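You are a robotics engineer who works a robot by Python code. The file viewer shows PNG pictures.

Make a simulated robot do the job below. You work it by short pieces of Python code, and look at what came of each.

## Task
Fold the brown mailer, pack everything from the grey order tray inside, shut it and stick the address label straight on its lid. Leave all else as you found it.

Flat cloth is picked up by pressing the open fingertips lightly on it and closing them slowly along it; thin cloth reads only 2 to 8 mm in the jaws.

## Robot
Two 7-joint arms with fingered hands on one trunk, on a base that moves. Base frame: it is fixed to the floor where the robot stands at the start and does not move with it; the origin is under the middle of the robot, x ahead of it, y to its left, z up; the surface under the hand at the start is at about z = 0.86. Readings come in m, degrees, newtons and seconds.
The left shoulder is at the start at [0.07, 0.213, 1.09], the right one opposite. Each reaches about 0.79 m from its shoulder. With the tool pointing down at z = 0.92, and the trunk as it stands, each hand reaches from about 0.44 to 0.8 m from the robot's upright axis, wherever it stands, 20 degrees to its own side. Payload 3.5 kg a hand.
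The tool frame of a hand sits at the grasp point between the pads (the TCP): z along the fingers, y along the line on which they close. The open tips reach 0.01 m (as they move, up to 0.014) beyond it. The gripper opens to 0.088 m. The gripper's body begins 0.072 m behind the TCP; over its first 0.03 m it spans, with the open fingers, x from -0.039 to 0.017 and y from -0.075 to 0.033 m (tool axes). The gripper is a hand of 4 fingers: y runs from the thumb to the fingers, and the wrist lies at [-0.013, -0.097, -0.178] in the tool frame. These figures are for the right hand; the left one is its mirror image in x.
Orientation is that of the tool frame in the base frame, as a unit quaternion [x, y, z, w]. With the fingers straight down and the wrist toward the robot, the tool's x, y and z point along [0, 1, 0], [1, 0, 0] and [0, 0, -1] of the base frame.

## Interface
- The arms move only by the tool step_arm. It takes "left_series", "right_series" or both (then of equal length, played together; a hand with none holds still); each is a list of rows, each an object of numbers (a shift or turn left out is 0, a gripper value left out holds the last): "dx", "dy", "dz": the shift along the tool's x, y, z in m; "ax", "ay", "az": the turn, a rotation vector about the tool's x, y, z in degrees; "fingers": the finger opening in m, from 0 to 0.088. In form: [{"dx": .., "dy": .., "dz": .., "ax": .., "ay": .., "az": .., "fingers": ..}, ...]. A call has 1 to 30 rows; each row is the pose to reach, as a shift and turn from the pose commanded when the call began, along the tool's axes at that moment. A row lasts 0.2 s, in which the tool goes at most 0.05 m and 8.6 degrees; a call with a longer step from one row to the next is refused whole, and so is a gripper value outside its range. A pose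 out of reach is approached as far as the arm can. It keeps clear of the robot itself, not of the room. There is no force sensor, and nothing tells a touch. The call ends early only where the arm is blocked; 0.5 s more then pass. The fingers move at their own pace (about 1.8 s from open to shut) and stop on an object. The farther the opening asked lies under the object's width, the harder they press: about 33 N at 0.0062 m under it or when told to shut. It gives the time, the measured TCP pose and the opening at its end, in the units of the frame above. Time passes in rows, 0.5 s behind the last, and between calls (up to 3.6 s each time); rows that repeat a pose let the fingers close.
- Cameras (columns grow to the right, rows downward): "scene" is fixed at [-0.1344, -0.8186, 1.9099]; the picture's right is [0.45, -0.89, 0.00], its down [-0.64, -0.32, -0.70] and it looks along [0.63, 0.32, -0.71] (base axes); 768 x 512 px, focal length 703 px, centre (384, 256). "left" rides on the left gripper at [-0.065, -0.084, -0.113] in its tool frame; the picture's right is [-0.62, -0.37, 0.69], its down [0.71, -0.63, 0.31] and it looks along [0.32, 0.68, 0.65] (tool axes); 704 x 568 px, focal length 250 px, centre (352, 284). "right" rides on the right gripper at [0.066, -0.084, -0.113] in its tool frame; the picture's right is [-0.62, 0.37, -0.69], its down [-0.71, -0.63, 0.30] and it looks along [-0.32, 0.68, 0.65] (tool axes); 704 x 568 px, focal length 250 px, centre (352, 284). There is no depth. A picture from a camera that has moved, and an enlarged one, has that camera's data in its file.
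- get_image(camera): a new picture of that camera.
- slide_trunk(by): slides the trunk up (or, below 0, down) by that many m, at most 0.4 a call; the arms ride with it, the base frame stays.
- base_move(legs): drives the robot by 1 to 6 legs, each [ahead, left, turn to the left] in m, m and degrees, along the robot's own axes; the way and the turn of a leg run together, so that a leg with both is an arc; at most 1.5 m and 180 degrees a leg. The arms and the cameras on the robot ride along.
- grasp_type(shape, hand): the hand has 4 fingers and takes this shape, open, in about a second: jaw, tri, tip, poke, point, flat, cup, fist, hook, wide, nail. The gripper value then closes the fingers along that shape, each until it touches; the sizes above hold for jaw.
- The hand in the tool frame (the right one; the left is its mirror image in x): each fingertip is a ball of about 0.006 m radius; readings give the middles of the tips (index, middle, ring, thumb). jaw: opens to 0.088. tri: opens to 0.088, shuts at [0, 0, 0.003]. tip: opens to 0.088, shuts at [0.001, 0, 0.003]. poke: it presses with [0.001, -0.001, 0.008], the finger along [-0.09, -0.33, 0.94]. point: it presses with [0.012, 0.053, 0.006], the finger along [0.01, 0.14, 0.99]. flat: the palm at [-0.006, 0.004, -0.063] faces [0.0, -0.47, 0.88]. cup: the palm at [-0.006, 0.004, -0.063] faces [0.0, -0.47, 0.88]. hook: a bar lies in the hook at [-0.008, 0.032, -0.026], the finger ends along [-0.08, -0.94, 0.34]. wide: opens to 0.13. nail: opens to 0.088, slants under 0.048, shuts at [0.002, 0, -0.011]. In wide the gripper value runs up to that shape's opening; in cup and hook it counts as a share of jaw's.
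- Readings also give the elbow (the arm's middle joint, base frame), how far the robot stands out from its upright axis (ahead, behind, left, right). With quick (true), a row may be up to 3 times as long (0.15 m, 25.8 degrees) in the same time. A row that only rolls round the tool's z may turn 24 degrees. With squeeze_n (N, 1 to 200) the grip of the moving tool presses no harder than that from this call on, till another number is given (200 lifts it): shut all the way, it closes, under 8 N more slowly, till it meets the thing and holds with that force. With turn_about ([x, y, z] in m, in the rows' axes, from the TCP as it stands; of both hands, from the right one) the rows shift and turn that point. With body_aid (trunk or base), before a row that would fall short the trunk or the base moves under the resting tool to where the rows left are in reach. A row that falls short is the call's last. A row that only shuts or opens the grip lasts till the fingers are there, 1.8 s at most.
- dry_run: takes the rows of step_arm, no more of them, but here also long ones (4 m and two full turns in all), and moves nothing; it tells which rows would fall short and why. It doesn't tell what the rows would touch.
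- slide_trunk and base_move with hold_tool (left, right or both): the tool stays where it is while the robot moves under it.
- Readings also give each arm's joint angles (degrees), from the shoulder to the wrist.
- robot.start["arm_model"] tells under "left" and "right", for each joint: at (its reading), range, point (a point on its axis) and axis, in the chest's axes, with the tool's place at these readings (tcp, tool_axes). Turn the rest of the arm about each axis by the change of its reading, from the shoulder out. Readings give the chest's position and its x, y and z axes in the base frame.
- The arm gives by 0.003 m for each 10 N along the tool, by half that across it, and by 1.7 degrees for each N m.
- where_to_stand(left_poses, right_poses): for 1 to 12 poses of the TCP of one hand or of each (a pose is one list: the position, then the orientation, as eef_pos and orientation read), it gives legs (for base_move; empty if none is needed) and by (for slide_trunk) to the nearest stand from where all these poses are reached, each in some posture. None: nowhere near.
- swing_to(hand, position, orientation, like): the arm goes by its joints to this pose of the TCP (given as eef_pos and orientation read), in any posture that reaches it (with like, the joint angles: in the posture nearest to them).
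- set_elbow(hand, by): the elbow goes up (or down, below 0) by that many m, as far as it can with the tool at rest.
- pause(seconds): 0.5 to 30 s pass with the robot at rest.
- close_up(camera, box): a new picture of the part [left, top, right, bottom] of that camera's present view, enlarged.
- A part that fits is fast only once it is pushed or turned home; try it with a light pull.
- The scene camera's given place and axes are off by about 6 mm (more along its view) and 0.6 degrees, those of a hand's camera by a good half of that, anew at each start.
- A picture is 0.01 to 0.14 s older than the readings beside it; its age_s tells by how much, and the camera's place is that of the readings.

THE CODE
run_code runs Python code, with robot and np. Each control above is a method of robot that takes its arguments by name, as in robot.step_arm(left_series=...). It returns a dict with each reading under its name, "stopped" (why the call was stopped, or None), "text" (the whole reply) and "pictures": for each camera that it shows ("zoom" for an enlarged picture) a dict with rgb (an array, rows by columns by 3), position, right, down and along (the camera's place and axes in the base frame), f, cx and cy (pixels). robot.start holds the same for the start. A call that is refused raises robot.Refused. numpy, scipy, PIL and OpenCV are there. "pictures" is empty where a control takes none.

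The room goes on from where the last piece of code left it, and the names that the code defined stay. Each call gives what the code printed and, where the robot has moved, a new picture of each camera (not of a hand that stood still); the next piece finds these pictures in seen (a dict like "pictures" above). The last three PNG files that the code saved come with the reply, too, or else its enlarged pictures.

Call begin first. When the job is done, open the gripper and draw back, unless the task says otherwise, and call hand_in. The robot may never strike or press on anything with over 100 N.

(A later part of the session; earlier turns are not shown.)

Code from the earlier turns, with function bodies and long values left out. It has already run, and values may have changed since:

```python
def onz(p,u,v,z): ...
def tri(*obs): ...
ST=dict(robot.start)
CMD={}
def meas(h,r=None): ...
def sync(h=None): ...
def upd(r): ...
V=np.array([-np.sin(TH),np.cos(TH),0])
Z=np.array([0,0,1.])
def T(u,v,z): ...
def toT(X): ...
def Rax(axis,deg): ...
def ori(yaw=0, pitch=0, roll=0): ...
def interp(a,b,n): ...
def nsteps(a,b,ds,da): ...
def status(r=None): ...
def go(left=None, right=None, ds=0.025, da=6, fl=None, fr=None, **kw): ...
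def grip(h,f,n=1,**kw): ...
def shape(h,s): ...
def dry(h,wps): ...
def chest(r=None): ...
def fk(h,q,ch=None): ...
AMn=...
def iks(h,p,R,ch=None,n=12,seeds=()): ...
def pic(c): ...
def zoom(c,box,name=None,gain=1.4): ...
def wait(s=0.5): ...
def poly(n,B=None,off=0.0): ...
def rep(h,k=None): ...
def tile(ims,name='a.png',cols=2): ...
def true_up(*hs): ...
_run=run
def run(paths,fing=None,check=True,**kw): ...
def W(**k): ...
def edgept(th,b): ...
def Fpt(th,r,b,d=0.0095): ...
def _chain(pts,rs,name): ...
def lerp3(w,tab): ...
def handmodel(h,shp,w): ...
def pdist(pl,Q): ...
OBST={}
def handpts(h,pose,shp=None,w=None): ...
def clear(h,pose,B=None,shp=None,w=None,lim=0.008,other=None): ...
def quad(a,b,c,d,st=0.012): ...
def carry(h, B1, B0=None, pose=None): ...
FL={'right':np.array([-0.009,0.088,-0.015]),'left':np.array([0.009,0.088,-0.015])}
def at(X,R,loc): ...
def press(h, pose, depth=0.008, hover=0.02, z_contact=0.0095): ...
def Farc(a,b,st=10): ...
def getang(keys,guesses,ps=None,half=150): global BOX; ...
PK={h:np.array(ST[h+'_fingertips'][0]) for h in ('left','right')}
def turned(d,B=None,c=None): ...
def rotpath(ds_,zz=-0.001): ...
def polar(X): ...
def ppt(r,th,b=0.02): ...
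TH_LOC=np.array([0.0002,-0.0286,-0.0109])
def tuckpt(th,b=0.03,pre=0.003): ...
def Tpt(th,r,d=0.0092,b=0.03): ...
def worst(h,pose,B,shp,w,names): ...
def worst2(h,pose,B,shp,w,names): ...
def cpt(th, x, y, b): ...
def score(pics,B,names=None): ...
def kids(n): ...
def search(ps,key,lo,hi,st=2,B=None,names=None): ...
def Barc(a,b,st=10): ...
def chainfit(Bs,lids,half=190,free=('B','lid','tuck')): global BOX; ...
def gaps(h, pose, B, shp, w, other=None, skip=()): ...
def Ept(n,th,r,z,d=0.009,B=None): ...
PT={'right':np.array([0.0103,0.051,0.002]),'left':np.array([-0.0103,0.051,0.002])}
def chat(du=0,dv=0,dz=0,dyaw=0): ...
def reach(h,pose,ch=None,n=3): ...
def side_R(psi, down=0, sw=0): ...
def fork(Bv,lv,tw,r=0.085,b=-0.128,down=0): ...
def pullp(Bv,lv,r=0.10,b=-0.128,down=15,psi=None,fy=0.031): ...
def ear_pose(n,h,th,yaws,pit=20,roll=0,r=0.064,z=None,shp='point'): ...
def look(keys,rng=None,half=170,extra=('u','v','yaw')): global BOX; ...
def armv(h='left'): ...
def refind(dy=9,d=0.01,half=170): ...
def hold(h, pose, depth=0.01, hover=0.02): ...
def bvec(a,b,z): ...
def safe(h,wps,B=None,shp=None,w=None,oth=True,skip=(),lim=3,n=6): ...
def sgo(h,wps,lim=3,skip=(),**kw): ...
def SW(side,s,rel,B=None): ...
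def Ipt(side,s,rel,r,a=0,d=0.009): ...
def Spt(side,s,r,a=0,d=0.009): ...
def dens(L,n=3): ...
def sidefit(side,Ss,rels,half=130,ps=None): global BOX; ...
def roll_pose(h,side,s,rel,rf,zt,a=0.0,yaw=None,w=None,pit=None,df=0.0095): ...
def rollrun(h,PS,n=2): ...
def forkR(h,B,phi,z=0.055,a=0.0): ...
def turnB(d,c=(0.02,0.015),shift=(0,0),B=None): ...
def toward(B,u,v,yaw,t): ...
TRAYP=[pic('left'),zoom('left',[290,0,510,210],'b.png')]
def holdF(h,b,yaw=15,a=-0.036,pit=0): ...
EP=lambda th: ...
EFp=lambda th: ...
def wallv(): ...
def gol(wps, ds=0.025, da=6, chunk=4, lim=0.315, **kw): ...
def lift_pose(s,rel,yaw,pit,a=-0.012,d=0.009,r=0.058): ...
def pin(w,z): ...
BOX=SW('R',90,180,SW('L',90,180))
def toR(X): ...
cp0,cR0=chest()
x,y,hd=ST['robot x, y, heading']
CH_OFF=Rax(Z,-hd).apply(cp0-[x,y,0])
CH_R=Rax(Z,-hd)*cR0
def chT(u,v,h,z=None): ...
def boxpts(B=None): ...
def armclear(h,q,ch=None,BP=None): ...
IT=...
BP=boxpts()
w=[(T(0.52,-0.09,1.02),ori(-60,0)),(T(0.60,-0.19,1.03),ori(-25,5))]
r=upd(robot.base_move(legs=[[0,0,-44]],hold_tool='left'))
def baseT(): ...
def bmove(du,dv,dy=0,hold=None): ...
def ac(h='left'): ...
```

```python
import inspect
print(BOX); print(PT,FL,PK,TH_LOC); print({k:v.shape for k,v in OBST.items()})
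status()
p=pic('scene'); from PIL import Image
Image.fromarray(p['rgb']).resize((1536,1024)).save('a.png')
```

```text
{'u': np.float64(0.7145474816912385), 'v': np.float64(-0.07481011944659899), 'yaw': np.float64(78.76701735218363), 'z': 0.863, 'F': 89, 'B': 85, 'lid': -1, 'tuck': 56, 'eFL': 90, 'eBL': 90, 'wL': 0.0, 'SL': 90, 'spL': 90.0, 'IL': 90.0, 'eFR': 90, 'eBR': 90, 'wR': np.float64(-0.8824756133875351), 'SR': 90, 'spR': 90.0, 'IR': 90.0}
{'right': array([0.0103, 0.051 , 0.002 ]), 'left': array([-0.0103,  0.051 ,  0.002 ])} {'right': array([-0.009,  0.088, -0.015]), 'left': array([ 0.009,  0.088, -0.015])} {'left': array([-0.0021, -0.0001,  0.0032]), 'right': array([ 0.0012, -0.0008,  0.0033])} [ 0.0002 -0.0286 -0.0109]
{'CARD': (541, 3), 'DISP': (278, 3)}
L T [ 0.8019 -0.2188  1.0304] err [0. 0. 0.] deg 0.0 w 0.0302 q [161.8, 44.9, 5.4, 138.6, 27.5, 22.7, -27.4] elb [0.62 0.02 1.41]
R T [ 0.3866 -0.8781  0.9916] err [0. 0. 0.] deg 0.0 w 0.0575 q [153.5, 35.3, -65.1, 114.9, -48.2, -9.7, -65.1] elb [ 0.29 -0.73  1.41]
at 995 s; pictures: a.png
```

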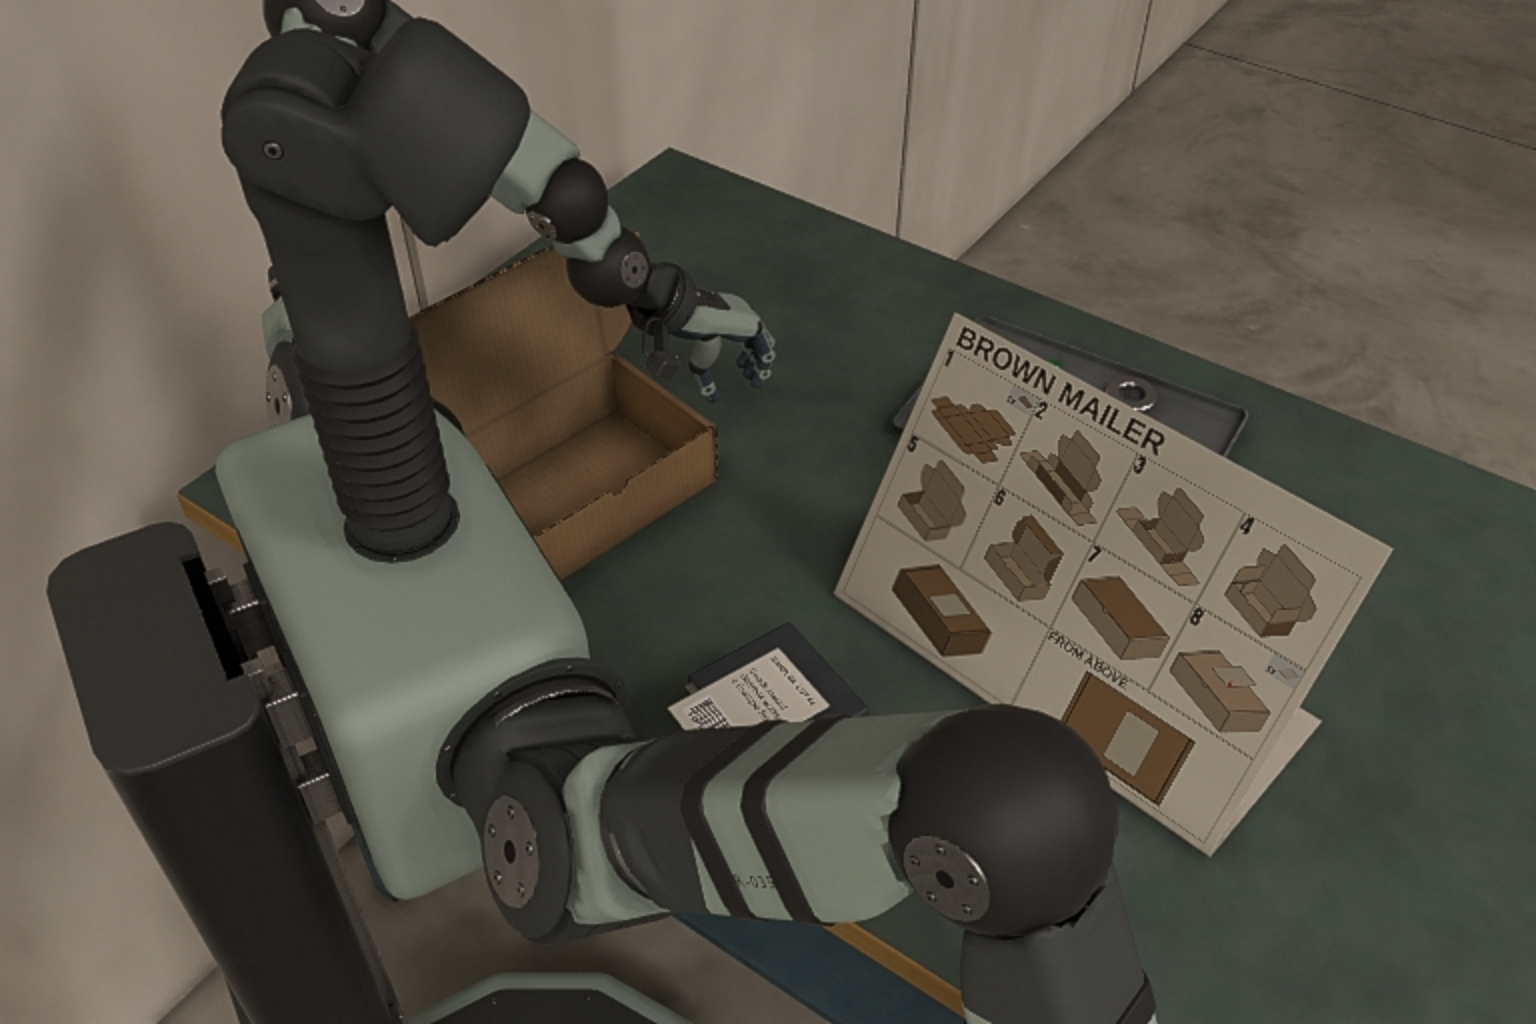

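```python
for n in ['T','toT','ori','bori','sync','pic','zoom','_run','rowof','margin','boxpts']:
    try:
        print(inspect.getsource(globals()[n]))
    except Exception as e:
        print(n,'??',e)
print(type(TRAYP), len(TRAYP))
ims=[np.clip(p['rgb']*1.5,0,255).astype(np.uint8) for p in (TRAYP if isinstance(TRAYP,(list,tuple)) else TRAYP.values())]
tile(ims[:4],'a.png')
print(AMn['left']['rng'])
```

```text
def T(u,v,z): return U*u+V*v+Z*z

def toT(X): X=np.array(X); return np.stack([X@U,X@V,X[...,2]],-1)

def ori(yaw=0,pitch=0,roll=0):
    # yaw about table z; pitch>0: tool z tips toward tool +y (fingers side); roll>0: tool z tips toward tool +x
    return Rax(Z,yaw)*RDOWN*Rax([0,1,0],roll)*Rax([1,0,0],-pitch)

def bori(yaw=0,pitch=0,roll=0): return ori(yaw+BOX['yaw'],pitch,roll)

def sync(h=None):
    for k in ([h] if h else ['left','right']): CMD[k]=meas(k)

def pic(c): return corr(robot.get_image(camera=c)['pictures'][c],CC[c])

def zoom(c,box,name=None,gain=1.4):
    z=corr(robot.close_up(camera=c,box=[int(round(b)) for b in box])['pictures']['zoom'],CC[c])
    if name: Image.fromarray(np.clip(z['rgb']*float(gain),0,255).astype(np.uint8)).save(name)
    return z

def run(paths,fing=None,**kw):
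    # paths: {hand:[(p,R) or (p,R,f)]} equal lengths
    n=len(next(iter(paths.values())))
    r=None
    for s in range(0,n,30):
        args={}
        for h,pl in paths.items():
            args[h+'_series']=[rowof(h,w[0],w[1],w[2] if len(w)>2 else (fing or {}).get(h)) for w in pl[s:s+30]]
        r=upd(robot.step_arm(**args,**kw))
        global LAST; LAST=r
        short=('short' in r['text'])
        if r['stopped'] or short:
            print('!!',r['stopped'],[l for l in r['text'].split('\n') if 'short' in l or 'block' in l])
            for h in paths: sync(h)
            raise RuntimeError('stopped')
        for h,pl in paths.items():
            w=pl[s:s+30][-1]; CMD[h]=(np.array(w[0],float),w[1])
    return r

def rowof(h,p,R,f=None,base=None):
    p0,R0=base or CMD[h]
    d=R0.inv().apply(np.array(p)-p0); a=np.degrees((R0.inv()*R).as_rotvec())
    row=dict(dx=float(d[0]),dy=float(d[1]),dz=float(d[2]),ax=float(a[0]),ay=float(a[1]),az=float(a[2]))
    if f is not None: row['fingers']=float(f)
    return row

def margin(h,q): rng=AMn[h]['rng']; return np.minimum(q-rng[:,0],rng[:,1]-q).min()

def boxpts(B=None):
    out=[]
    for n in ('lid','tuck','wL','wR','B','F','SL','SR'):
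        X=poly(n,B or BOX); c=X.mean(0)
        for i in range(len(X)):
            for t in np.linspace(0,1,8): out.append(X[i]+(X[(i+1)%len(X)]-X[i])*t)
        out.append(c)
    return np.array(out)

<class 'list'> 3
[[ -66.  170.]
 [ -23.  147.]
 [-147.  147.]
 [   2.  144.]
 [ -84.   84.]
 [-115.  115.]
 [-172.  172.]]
at 995 s; pictures: a.png
```

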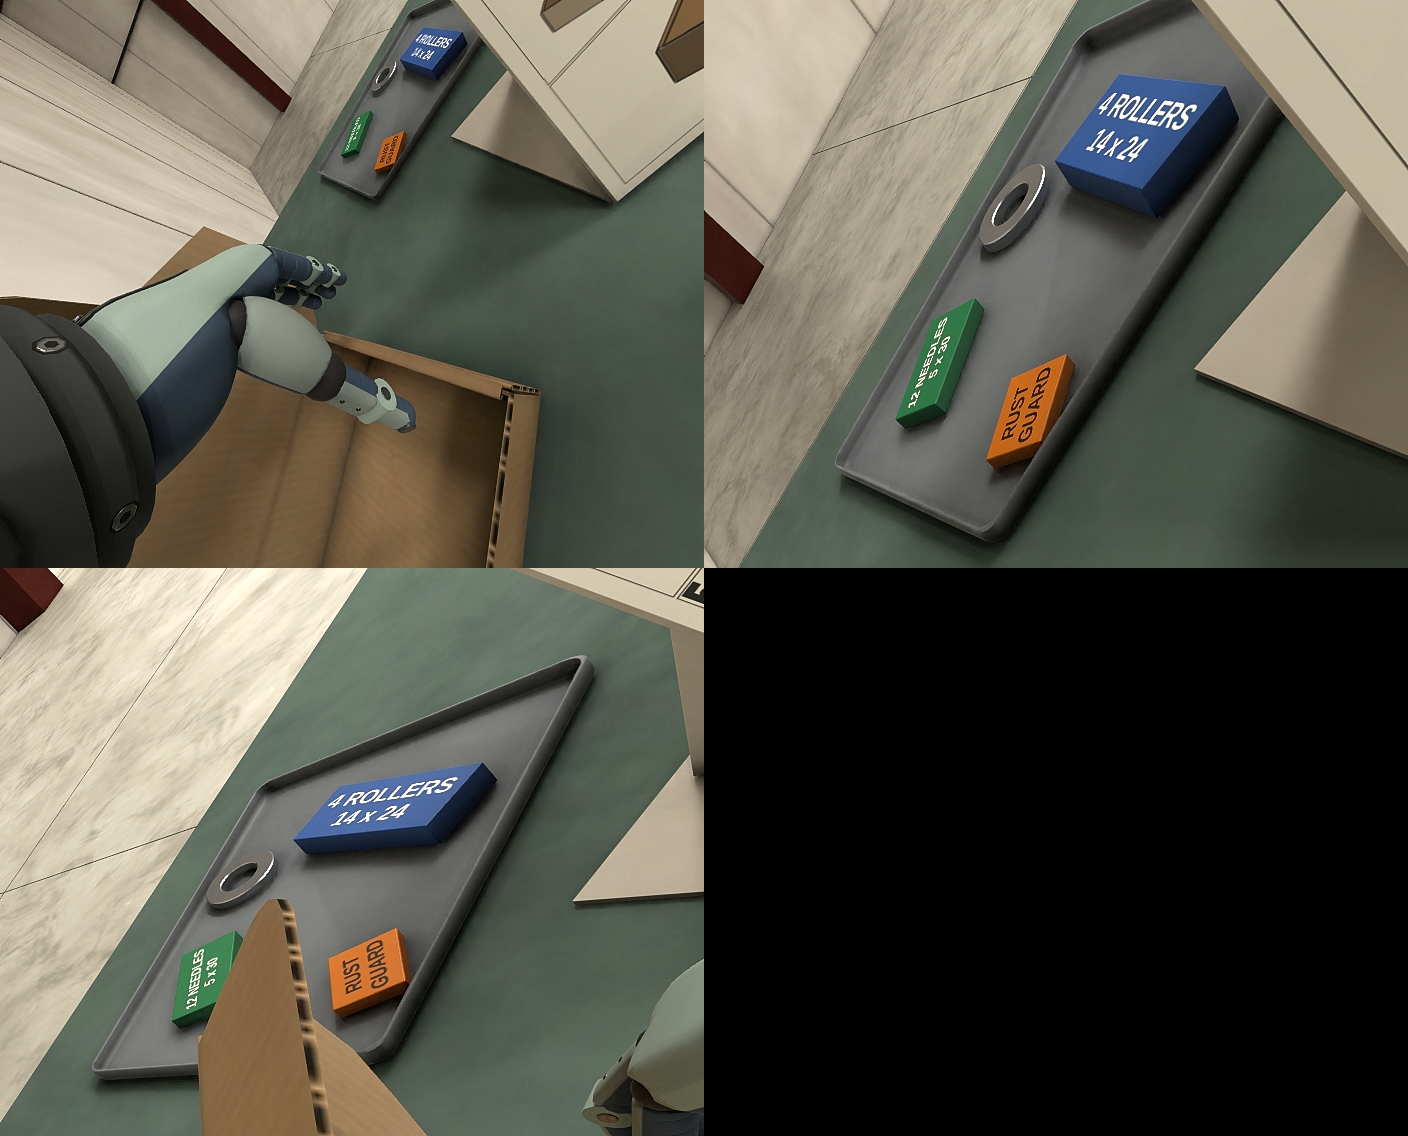

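```python
cz=chest()[0][2]; print('chest z',cz, baseT())
def evalpose(h,pose,ch,n=4):
    o=iks(h,pose[0],pose[1],ch=ch,n=n,seeds=[np.array(ST[h+'_joint angles'])])
    if not o: return None
    return [(round(x[0]),x[1].round().astype(int).tolist(),x[2].round(2).tolist(),armclear(h,x[1],ch)) for x in o[:1]]
for (u,v,hd) in [(0.40,-0.28,-25),(0.40,-0.28,-35),(0.40,-0.28,-45)]:
    ch=chT(u,v,hd,cz); print(u,v,hd)
    for nm,pose in [('rim0',(T(1.126,-0.297,0.872),ori(0,0))),('rim0p',(T(1.126,-0.297,0.872),ori(0,15))),('rim1',(T(1.126,-0.12,0.872),ori(0,0))),('hover',(T(1.0,-0.25,1.0),ori(-10,10)))]:
        print('  ',nm,evalpose('left',pose,ch))
```

```text
chest z 1.2147 (np.float64(0.295), np.float64(-0.29), -25.1)
0.4 -0.28 -25
   rim0 [(39, [100, 16, 28, 61, 32, 3, -8], [0.85, -0.17, 1.24], {'CARD': 78, 'DISP': 246, 'BOX': 65, 'WALL': 382})]
   rim0p [(48, [84, 34, 69, 71, 36, 43, -37], [0.85, -0.09, 1.18], {'CARD': 78, 'DISP': 246, 'BOX': 4, 'WALL': 382})]
   rim1 [(61, [109, 41, 20, 75, 20, 7, -24], [0.84, -0.04, 1.26], {'CARD': 245, 'DISP': 246, 'BOX': 53, 'WALL': 330})]
   hover [(25, [135, 36, 27, 119, 41, 31, -6], [0.8, -0.04, 1.37], {'CARD': 134, 'DISP': 246, 'BOX': 65, 'WALL': 337})]
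0.4 -0.28 -35
   rim0 [(54, [107, 31, 21, 75, 30, 9, -5], [0.87, -0.17, 1.26], {'CARD': 84, 'DISP': 233, 'BOX': 76, 'WALL': 411})]
   rim0p [(53, [105, 33, 24, 84, 31, 34, -2], [0.88, -0.16, 1.26], {'CARD': 67, 'DISP': 233, 'BOX': 76, 'WALL': 411})]
   rim1 [(54, [115, 31, -24, 84, -9, 10, 2], [0.87, -0.14, 1.29], {'CARD': 224, 'DISP': 233, 'BOX': 76, 'WALL': 411})]
   hover [(17, [138, 63, 32, 127, 58, 38, -13], [0.83, 0.0, 1.31], {'CARD': 134, 'DISP': 233, 'BOX': 72, 'WALL': 292})]
0.4 -0.28 -45
   rim0 [(53, [115, 47, 16, 85, 31, 16, -8], [0.89, -0.17, 1.27], {'CARD': 90, 'DISP': 221, 'BOX': 101, 'WALL': 445})]
   rim0p [(51, [112, 50, 19, 93, 30, 41, -7], [0.9, -0.16, 1.26], {'CARD': 74, 'DISP': 221, 'BOX': 100, 'WALL': 445})]
   rim1 [(56, [112, 33, -44, 88, -25, 16, 11], [0.89, -0.21, 1.28], {'CARD': 178, 'DISP': 221, 'BOX': 94, 'WALL': 414})]
   hover [(10, [148, 15, -35, 134, -8, 36, -1], [0.79, -0.23, 1.44], {'CARD': 134, 'DISP': 221, 'BOX': 101, 'WALL': 445})]
at 995 s; pictures: none, as the robot has not moved
```

```python
def gl(wps,ds=0.025,da=6,chunk=4,lim=20,hard=5,f=None,**kw):
    # left arm in short calls; watches the arm's clearance to card, box, wall
    cur=CMD['left']; rows=[]
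    for wp in (wps if isinstance(wps,list) else [wps]):
        wp=(cur[0] if wp[0] is None else np.array(wp[0],float),cur[1] if wp[1] is None else wp[1]); rows+=interp(cur,wp,nsteps(cur,wp,ds,da)); cur=wp
    t=dry('left',[rows[i] for i in sorted(set(np.linspace(0,len(rows)-1,min(len(rows),30)).round().astype(int)))])
    if 'short' in t: raise RuntimeError(t)
    worst={}
    for s in range(0,len(rows),chunk):
        c=ac()
        if min(c['BOX'],c['WALL']-20)<lim:
            upd(robot.set_elbow(hand='left',by=0.04)); c2=ac(); print('elbow up',c,c2); c=c2
        if min(c.values())<hard: raise RuntimeError('arm near %s'%c)
        _run({'left':rows[s:s+chunk]},{'left':f},**kw); c=ac()
        for k in c: worst[k]=min(worst.get(k,999),c[k])
    return worst
print(gl((T(0.86,-0.21,1.03),ori(-15,5))))
bmove(0.095,0.01)
print(ac(),ac('right'))
print(gl((T(1.08,-0.22,0.99),ori(0,0))))
status()
PA=pic('left'); tile([np.clip(PA['rgb']*1.4,0,255).astype(np.uint8),np.clip(pic('scene')['rgb']*1.4,0,255).astype(np.uint8)])
```

```text
{'CARD': 234, 'DISP': 258, 'BOX': 101, 'WALL': 302}
base None [0.38, -0.278, -25.1]
{'CARD': 207, 'DISP': 250, 'BOX': 77, 'WALL': 291} {'CARD': 394, 'DISP': 216, 'BOX': 372, 'WALL': 708}
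{'CARD': 157, 'DISP': 248, 'BOX': 77, 'WALL': 354}
L T [ 1.0818 -0.2215  0.9896] err [ 1.7 -1.6 -0.4] deg 0.4 w 0.0302 q [128.3, 27.1, 16.6, 88.8, 31.1, 2.0, -7.5] elb [ 0.8  -0.09  1.36]
R T [ 0.4772 -0.8687  0.9903] err [-0.4 -1.9 -1.8] deg 0.1 w 0.0575 q [153.6, 35.3, -65.3, 115.0, -48.3, -9.7, -65.2] elb [ 0.38 -0.72  1.42]
at 1000 s; pictures: scene, right, left, a.png
```

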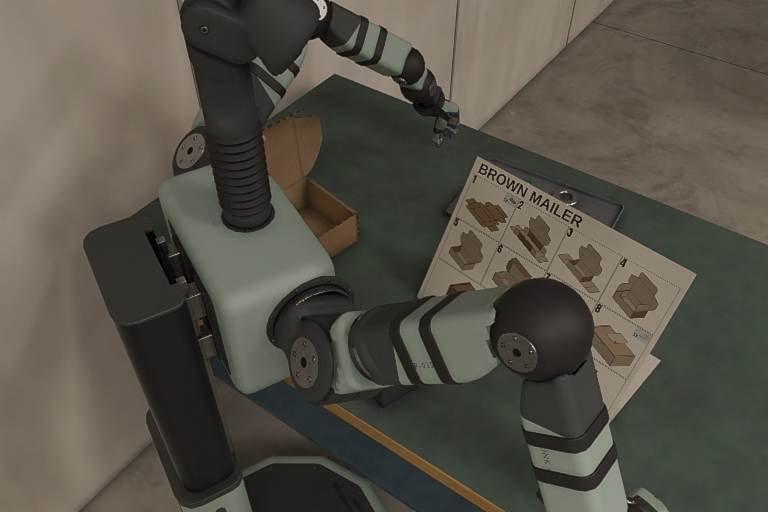

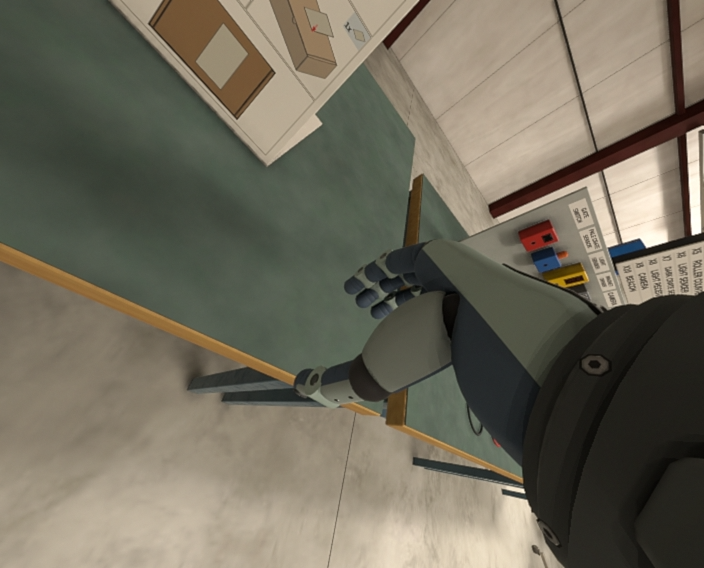

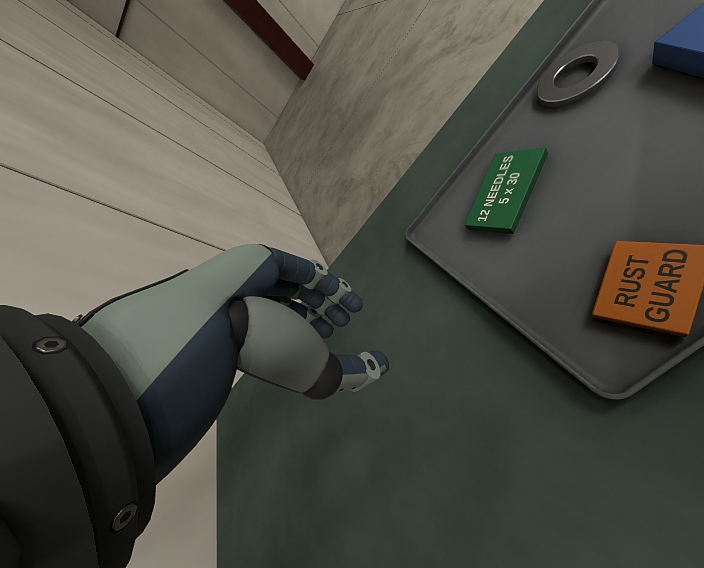

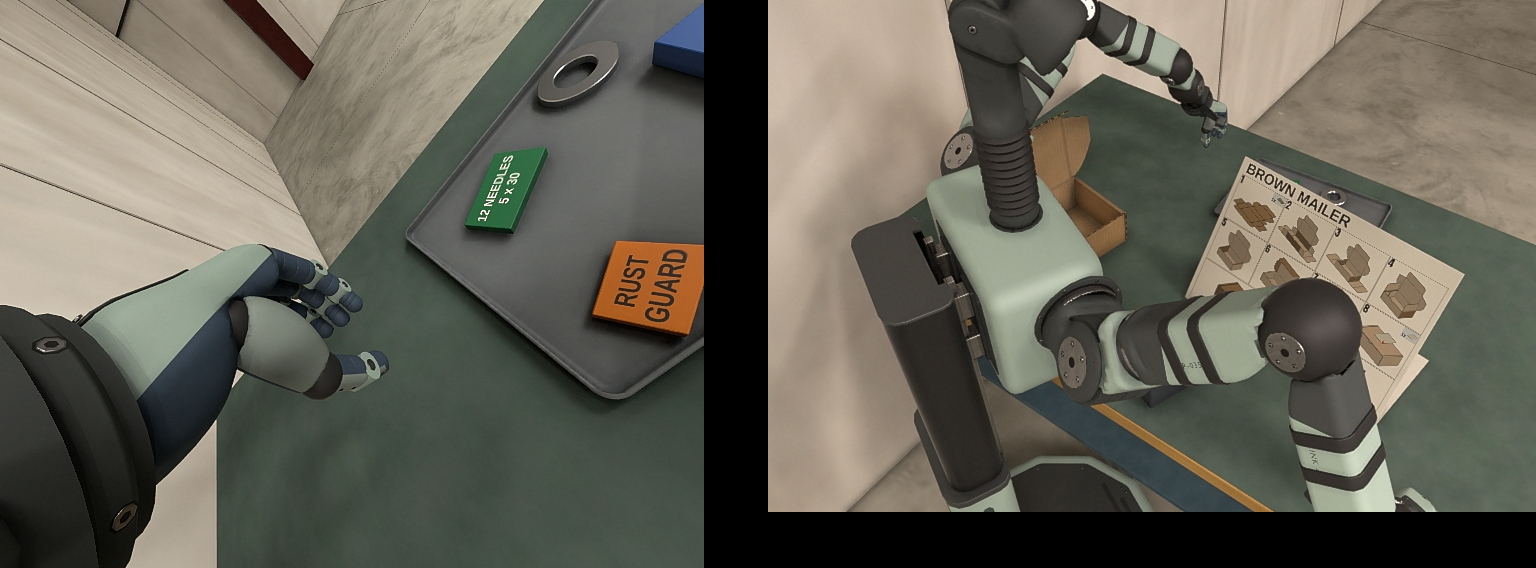

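```python
wait(); PA=pic('left'); ZA=zoom('left',[380,60,704,420],'a.png')
print(gl((T(1.13,-0.31,0.97),ori(-30,0)))); wait(); wait()
PB=pic('left'); Image.fromarray(np.clip(PB['rgb']*1.4,0,255).astype(np.uint8)).resize((1408,1136),Image.BICUBIC).save('b.png')
print(ZA['rgb'].shape, clear('left',meas('left'),lim=0.05))
```

```text
{'CARD': 142, 'DISP': 248, 'BOX': 77, 'WALL': 384}
(568, 704, 3) {}
at 1003 s; pictures: scene, left, a.png, b.png
```

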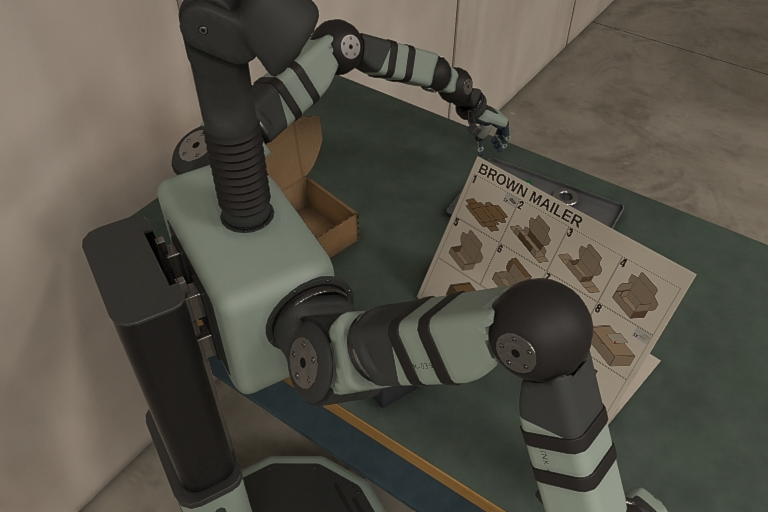

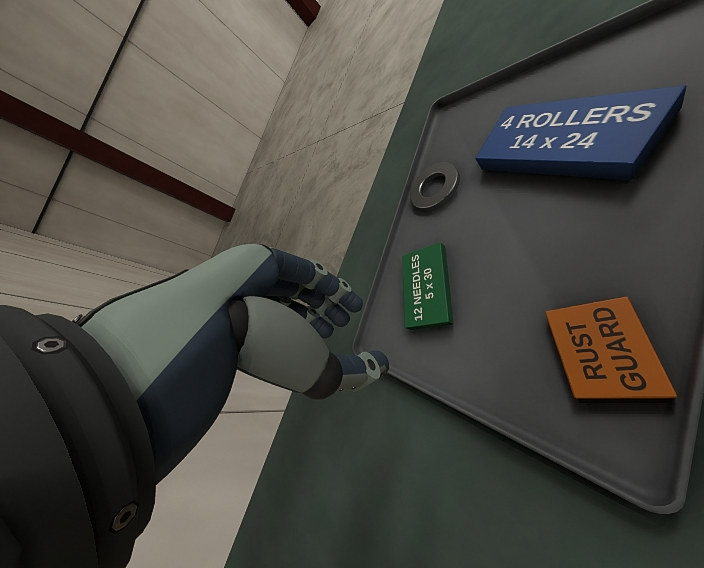

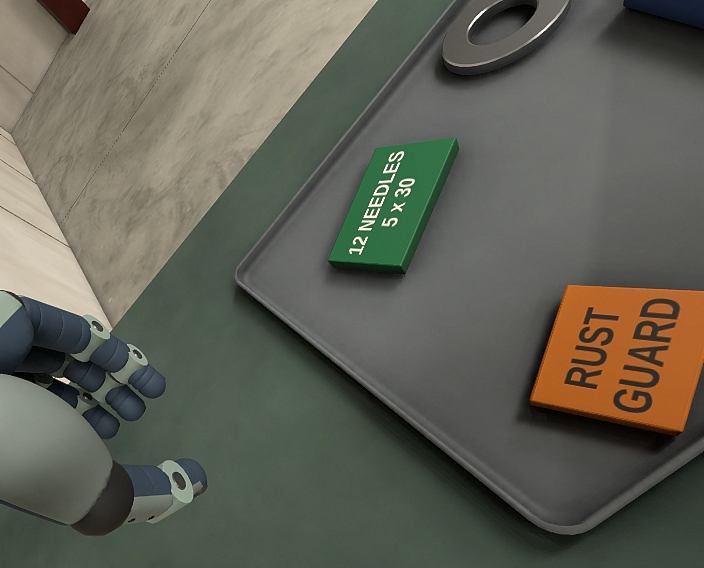

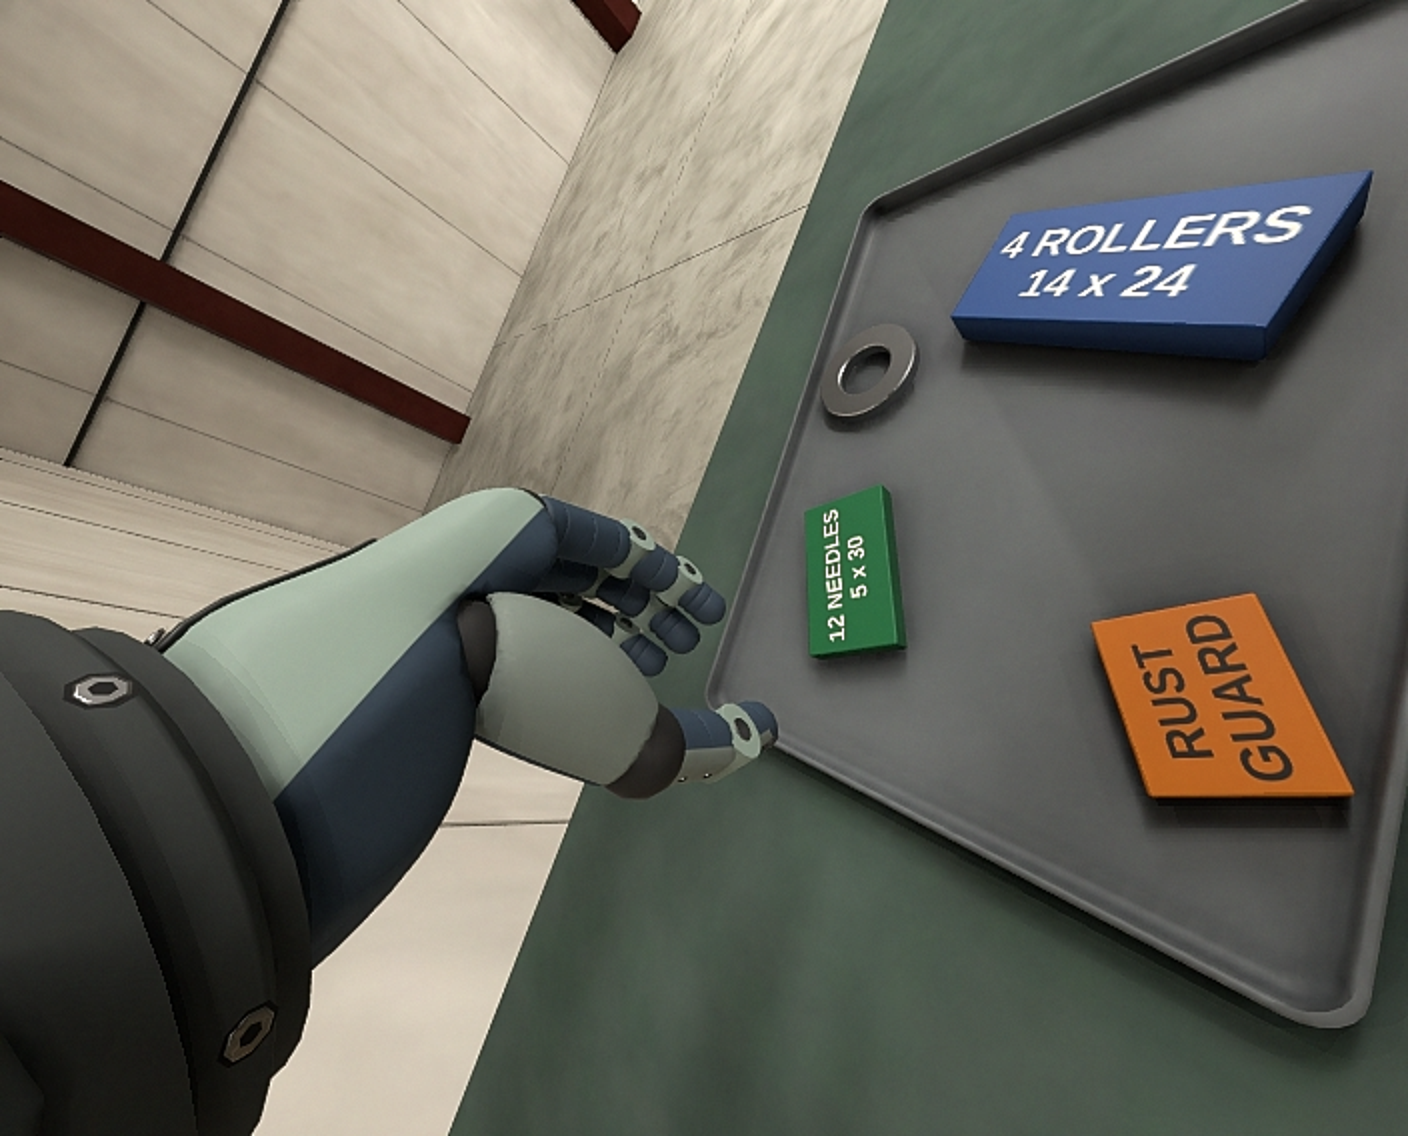

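```python
def t2(a,b,pa=None,pb=None):
    X,e=tri((pa or ZA,*a),(pb or PB,b[0]/2,b[1]/2)); return toT(X).round(4),e
for nm,a,b in [('g1',(329,261),(811,655)),('g2',(402,266),(899,646)),('g3',(457,138),(882,486)),('g4',(375,148),(805,507)),('g2b',(404,273),(905,650)),
 ('o1',(529,402),(1149,796)),('o2',(681,431),(1353,794)),('o3',(568,285),(1091,623)),('tFL',(236,277),(707,693)),('tNL',(558,529),(1338,1020))]:
    print(nm,*t2(a,b))
print('blue',t2((654,43),(952,317),pa=PA),t2((653,65),(962,340),pa=PA))
print('ring',t2((578,70),(866,370),pa=PA))
for z in (0.872,0.876):
    print(z,[toT(onz(PB,x/2,y/2,z)).round(3) for x,y in [(800,752),(1000,855),(1250,983),(1385,850),(1404,650),(770,520),(830,320),(1000,140),(1250,25)]])
```

```text
g1 [ 1.158  -0.3213  0.8789] [0.0003, 0.0003]
g2 [ 1.1155 -0.3378  0.8878] [0.0, 0.0]
g3 [ 1.1477 -0.4038  0.8874] [0.0002, 0.0002]
g4 [ 1.2066 -0.3972  0.8634] [0.0001, 0.0001]
g2b [ 1.1174 -0.3377  0.8778] [0.0001, 0.0001]
o1 [ 1.0368 -0.3205  0.875 ] [0.0003, 0.0003]
o2 [ 1.0037 -0.3395  0.8791] [0.0003, 0.0003]
o3 [ 1.0615 -0.3656  0.879 ] [0.0003, 0.0003]
tFL [ 1.2387 -0.2742  0.8495] [0.0013, 0.0013]
tNL [ 0.9979 -0.2904  0.8782] [0.0005, 0.0005]
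blue (array([ 1.1374, -0.4785,  0.8976]), [0.0003, 0.0003]) (array([ 1.1476, -0.4916,  0.8651]), [0.0006, 0.0006])
ring (array([ 1.1655, -0.4527,  0.9045]), [0.0001, 0.0001])
0.872 [array([ 1.151, -0.278,  0.872]), array([ 1.067, -0.283,  0.872]), array([ 1.01 , -0.287,  0.872]), array([ 0.997, -0.33 ,  0.872]), array([ 1.002, -0.378,  0.872]), array([ 1.22 , -0.384,  0.872]), array([ 1.232, -0.514,  0.872]), array([ 1.162, -0.603,  0.872]), array([ 1.074, -0.608,  0.872])]
0.876 [array([ 1.148, -0.279,  0.876]), array([ 1.066, -0.284,  0.876]), array([ 1.01 , -0.288,  0.876]), array([ 0.997, -0.33 ,  0.876]), array([ 1.002, -0.377,  0.876]), array([ 1.217, -0.383,  0.876]), array([ 1.228, -0.511,  0.876]), array([ 1.16 , -0.598,  0.876]), array([ 1.073, -0.603,  0.876])]
at 1003 s; pictures: none, as the robot has not moved
```

```python
print(gl((T(1.17,-0.19,0.94),ori(-45,0)))); wait(); wait()
PC=pic('left'); print(toT(PC['position']),toT(PB['position']),toT(PA['position']))
ZC=zoom('left',[370,130,704,400]); Image.fromarray(np.clip(ZC['rgb']*1.4,0,255).astype(np.uint8)).resize((1408,1136),Image.BICUBIC).save('b.png')
status()
```

```text
{'CARD': 228, 'DISP': 248, 'BOX': 33, 'WALL': 379}
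[ 1.0633 -0.1784  1.05  ] [ 1.0216 -0.3273  1.0787] [ 0.9953 -0.2893  1.0994]
L T [ 1.1735 -0.1912  0.9412] err [ 3.4 -1.2  1.2] deg 0.1 w 0.0302 q [96.8, 32.1, 17.5, 33.7, -10.8, -39.1, -46.0] elb [ 0.84 -0.09  1.22]
R T [ 0.4796 -0.8671  0.9909] err [ 2.  -0.3 -1.1] deg 0.1 w 0.0575 q [153.6, 35.3, -65.3, 115.0, -48.3, -9.7, -65.2] elb [ 0.38 -0.72  1.41]
at 1007 s; pictures: scene, left, b.png
```

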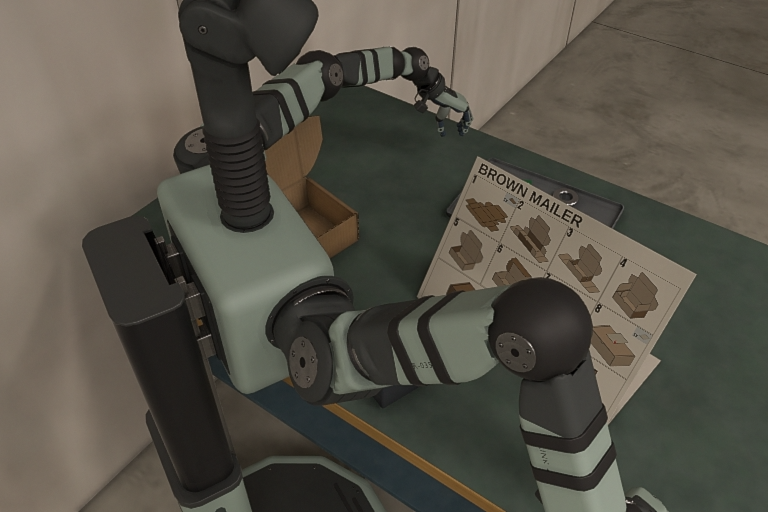

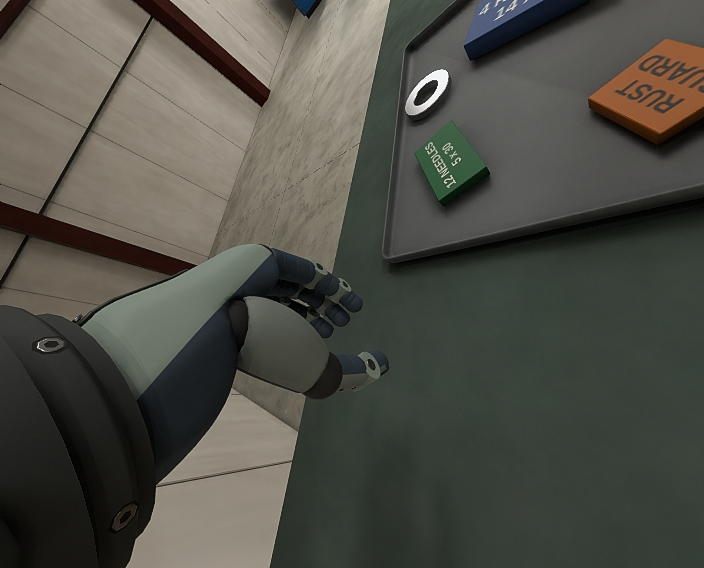

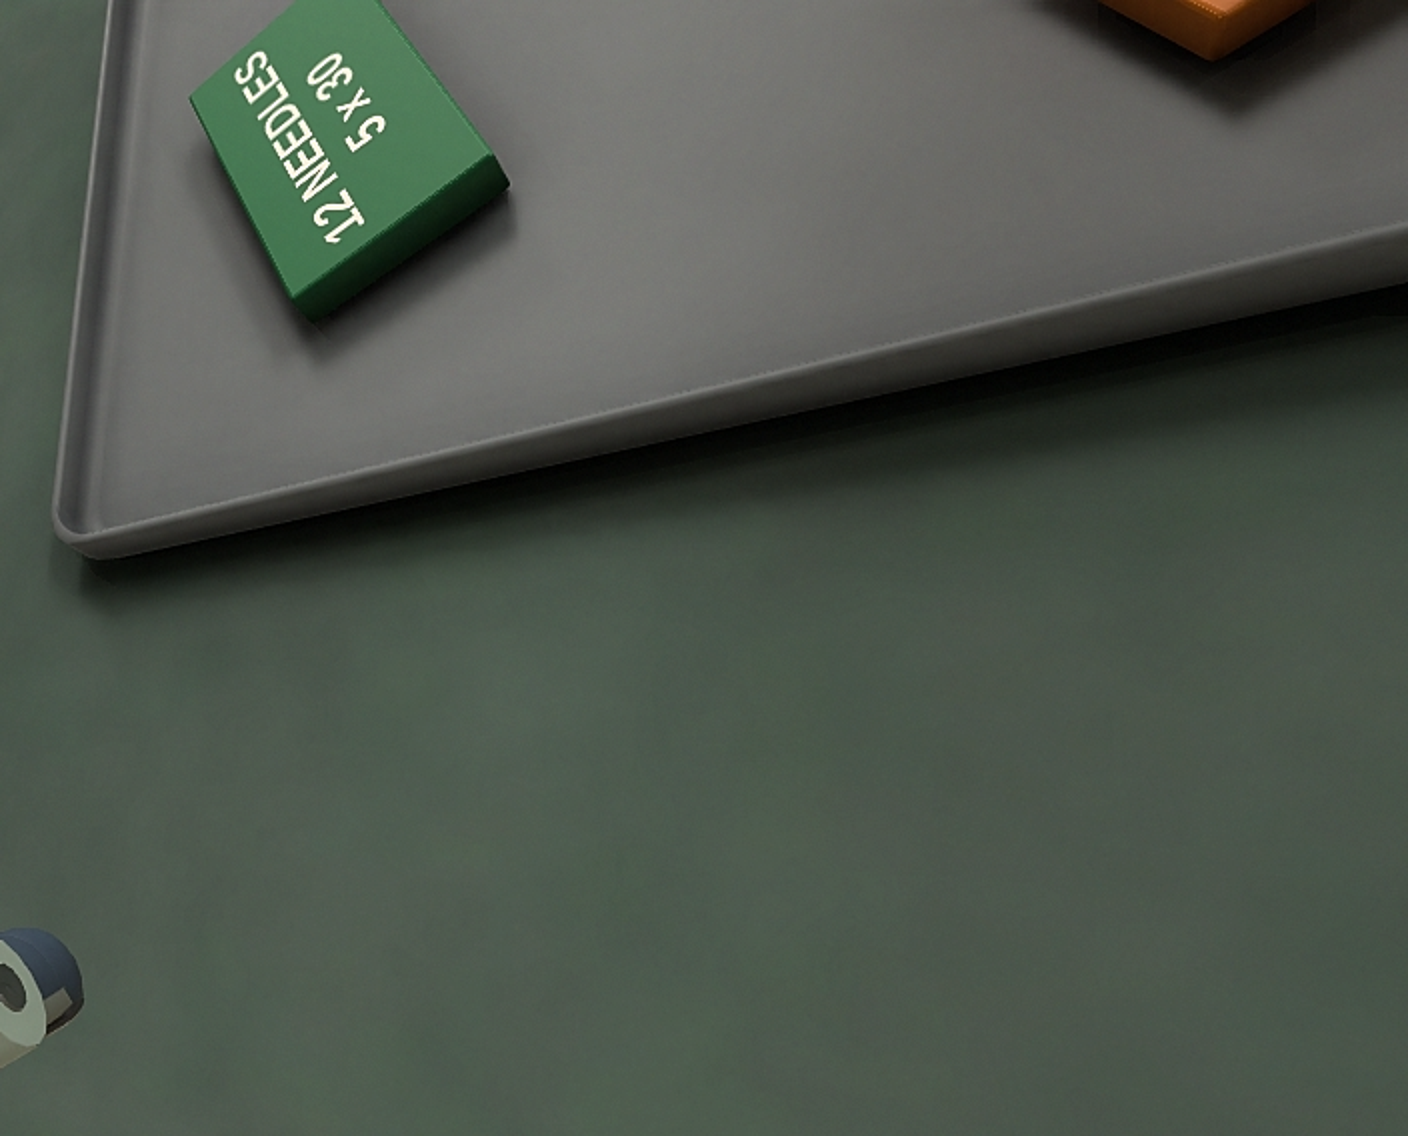

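```python
def t3(*o):
    X,e=tri(*o); return toT(X).round(4),e
h2=lambda p,x,y:(p,x/2,y/2)
print('g1',t3((ZA,329,261),h2(PB,811,655),h2(ZC,293,298)))
print('g2',t3((ZA,402,266),h2(PB,899,646),h2(ZC,492,153)))
print('g2b',t3((ZA,404,273),h2(ZC,511,185)))
print('g4',t3((ZA,375,148),h2(PB,805,507),h2(ZC,189,97)))
print('g3',t3((ZA,457,138),h2(PB,882,486),(PC,452,121)))
print('o1',t3((ZA,529,402),h2(PB,1149,796),h2(ZC,1222,17)))
print('o3',t3((ZA,568,285),h2(PB,1091,623),(PC,588,98)))
print('o4',t3(h2(PB,1254,593),(PC,665,39)))
print('tFL',t3((ZA,237,279),h2(PB,708,696),h2(ZC,62,533)))
print('ring',t3(h2(PB,868,368),(PC,427,92),(PA,577,72)))
print('blue',t3(h2(PB,952,317),(PC,464,45),(PA,654,43)),t3(h2(PB,962,340),(PC,471,59)))
for z in (0.872,0.876,0.88):
    print(z,[toT(onz(ZC,x/2,y/2,z)).round(4)[:2] for x,y in [(200,513),(800,368),(1380,230)]],[toT(onz(PB,x/2,y/2,z)).round(4)[:2] for x,y in [(800,752),(1000,855),(1250,983)]])
print([toT(onz(ZC,x/2,y/2,0.86)).round(4)[:2] for x,y in [(200,538),(800,408),(1380,287)]])
```

```text
g1 (array([ 1.1645, -0.3218,  0.8705]), [0.001, 0.0008, 0.0008])
g2 (array([ 1.1249, -0.3401,  0.8714]), [0.0015, 0.0018, 0.0012])
g2b (array([ 1.1267, -0.3414,  0.8599]), [0.0004, 0.0004])
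g4 (array([ 1.2014, -0.3949,  0.8694]), [0.0004, 0.0003, 0.0001])
g3 (array([ 1.1603, -0.4122,  0.8695]), [0.0012, 0.0012, 0.0005])
o1 (array([ 1.0378, -0.3209,  0.8698]), [0.0006, 0.0007, 0.0007])
o3 (array([ 1.0643, -0.3683,  0.8689]), [0.0009, 0.001, 0.0006])
o4 (array([ 1.03  , -0.3869,  0.8694]), [0.0008, 0.0008])
tFL (array([ 1.2209, -0.2761,  0.867 ]), [0.0026, 0.0013, 0.0014])
ring (array([ 1.1965, -0.4814,  0.8673]), [0.0009, 0.0004, 0.0005])
blue (array([ 1.1503, -0.4951,  0.879 ]), [0.0011, 0.0006, 0.0006]) (array([ 1.149 , -0.492 ,  0.8644]), [0.0002, 0.0002])
0.872 [array([ 1.1809, -0.2734]), array([ 1.0816, -0.2804]), array([ 1.0304, -0.2837])] [array([ 1.1507, -0.278 ]), array([ 1.0668, -0.2833]), array([ 1.0101, -0.287 ])]
0.876 [array([ 1.1783, -0.2713]), array([ 1.0811, -0.2781]), array([ 1.0311, -0.2813])] [array([ 1.1482, -0.2789]), array([ 1.0659, -0.2841]), array([ 1.0103, -0.2878])]
0.88 [array([ 1.1756, -0.2691]), array([ 1.0807, -0.2758]), array([ 1.0318, -0.279 ])] [array([ 1.1457, -0.2799]), array([ 1.0651, -0.285 ]), array([ 1.0106, -0.2886])]
[array([ 1.188 , -0.2735]), array([ 1.083 , -0.2802]), array([ 1.0289, -0.2831])]
at 1007 s; pictures: none, as the robot has not moved
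```

```python
rimv=lambda u:-0.2824+(u-1.0816)*0.066
print(gl((T(1.122,rimv(1.122)-0.014,0.94),ori(3.8,0))))
shape('left','tip'); grip('left',0.075); wait(1)
print(np.array(ST['left_fingertips']).round(4))
upd(robot.set_elbow(hand='left',by=0.05)); print(ac())
tp=np.array(ST['left_fingertips']); mid=(tp[0]+tp[3])/2; d=tp[0]-tp[3]
pit=np.degrees(np.arctan2(d[2],d[1])); yw=np.degrees(np.arctan2(d[0],d[1])); print(mid,pit,yw)
RS=ori(3.8-yw,pit)
PS=at(T(1.122,rimv(1.122)-0.014,0.885),RS,mid); print(gl(PS,ds=0.012)); true_up('left'); rep('left')
Image.fromarray(np.clip(zoom('left',[250,200,560,450])['rgb']*1.4,0,255).astype(np.uint8)).save('a.png')
```

```text
{'CARD': 76, 'DISP': 248, 'BOX': 76, 'WALL': 383}
[[ 0.0001  0.0403  0.0045]
 [ 0.0077 -0.0036 -0.0401]
 [ 0.021  -0.0057 -0.0459]
 [ 0.0003 -0.0441  0.0031]]
{'CARD': 76, 'DISP': 249, 'BOX': 77, 'WALL': 383}
[ 0.0002 -0.0019  0.0038] 0.9503167717468687 -0.13577173523361688
{'CARD': 67, 'DISP': 247, 'BOX': 76, 'WALL': 383}
l cmd [ 1.1238 -0.2938  0.8888] err [ 1.2 -0.3  1.3] idx [ 1.1674 -0.2907  0.8873] mid [ 1.12   -0.2867  0.9301] thumb [ 1.0811 -0.297   0.8861] w 0.0788
at 1018 s; pictures: scene, left, a.png
```

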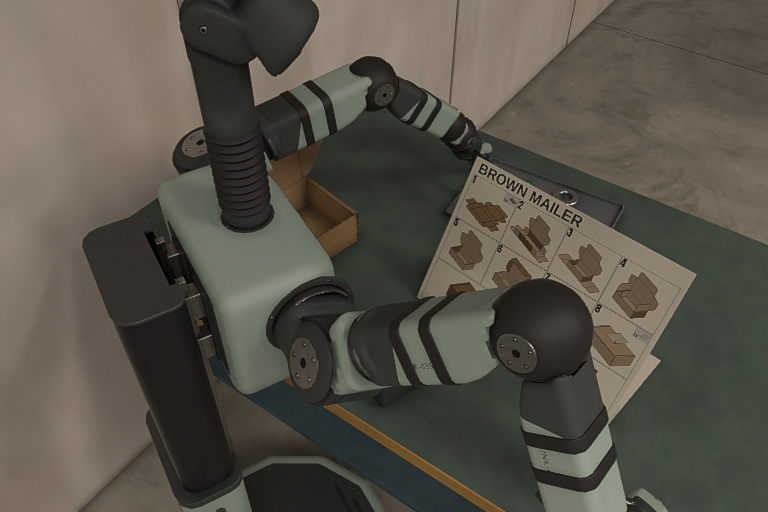

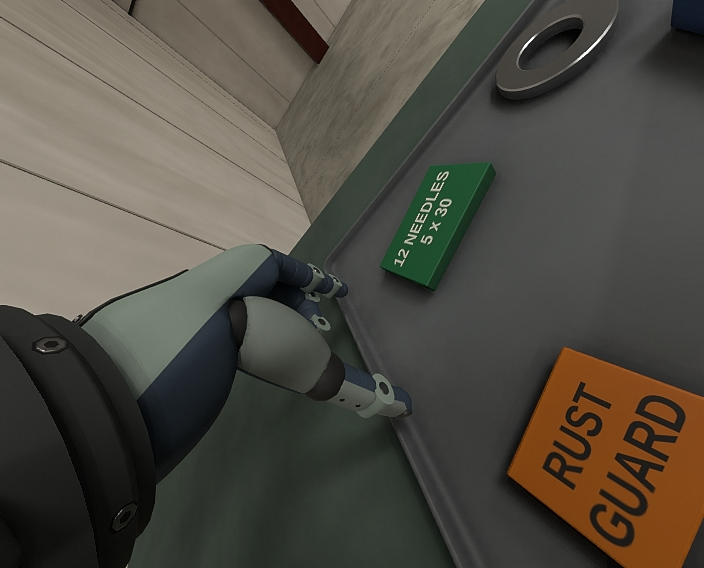

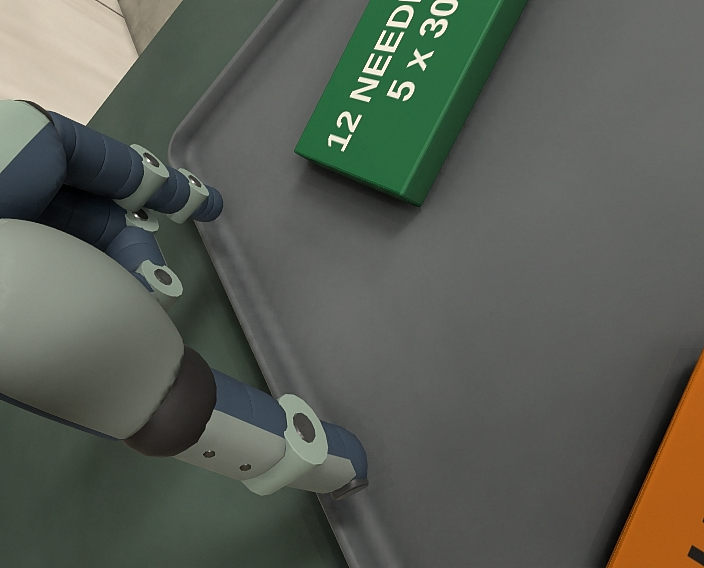

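```python
p0,R0=CMD['left']
for dz in (0.012,0.015,0.017,0.019,0.021):
    go(left=(p0-Z*dz-V*0.001,R0),ds=0.006); wait(); rep('left')
Image.fromarray(np.clip(zoom('left',[250,200,560,450])['rgb']*1.4,0,255).astype(np.uint8)).save('a.png')
```

```text
l cmd [ 1.1238 -0.2948  0.8768] err [-0.1  1.2  1.7] idx [ 1.1661 -0.2902  0.8757] mid [ 1.1187 -0.2862  0.9185] thumb [ 1.0798 -0.2964  0.8745] w 0.0788
l cmd [ 1.1238 -0.2948  0.8738] err [-0.6 -0.4  2.2] idx [ 1.1656 -0.2919  0.8732] mid [ 1.1183 -0.2879  0.916 ] thumb [ 1.0793 -0.2981  0.872 ] w 0.0788
l cmd [ 1.1238 -0.2948  0.8718] err [-1.1  0.9  3.8] idx [ 1.1651 -0.2905  0.8728] mid [ 1.1178 -0.2865  0.9156] thumb [ 1.0788 -0.2968  0.8716] w 0.0788
l cmd [ 1.1238 -0.2948  0.8698] err [-0.1  0.   5.9] idx [ 1.1452 -0.2946  0.8714] mid [ 1.1191 -0.2866  0.9172] thumb [ 1.1025 -0.2981  0.8728] w 0.0215
l cmd [ 1.1238 -0.2948  0.8678] err [-1.5 -0.1  4.4] idx [ 1.1657 -0.2917  0.8693] mid [ 1.1176 -0.2871  0.9109] thumb [ 1.0746 -0.2994  0.8695] w 0.0737
at 1024 s; pictures: scene, left, a.png
```

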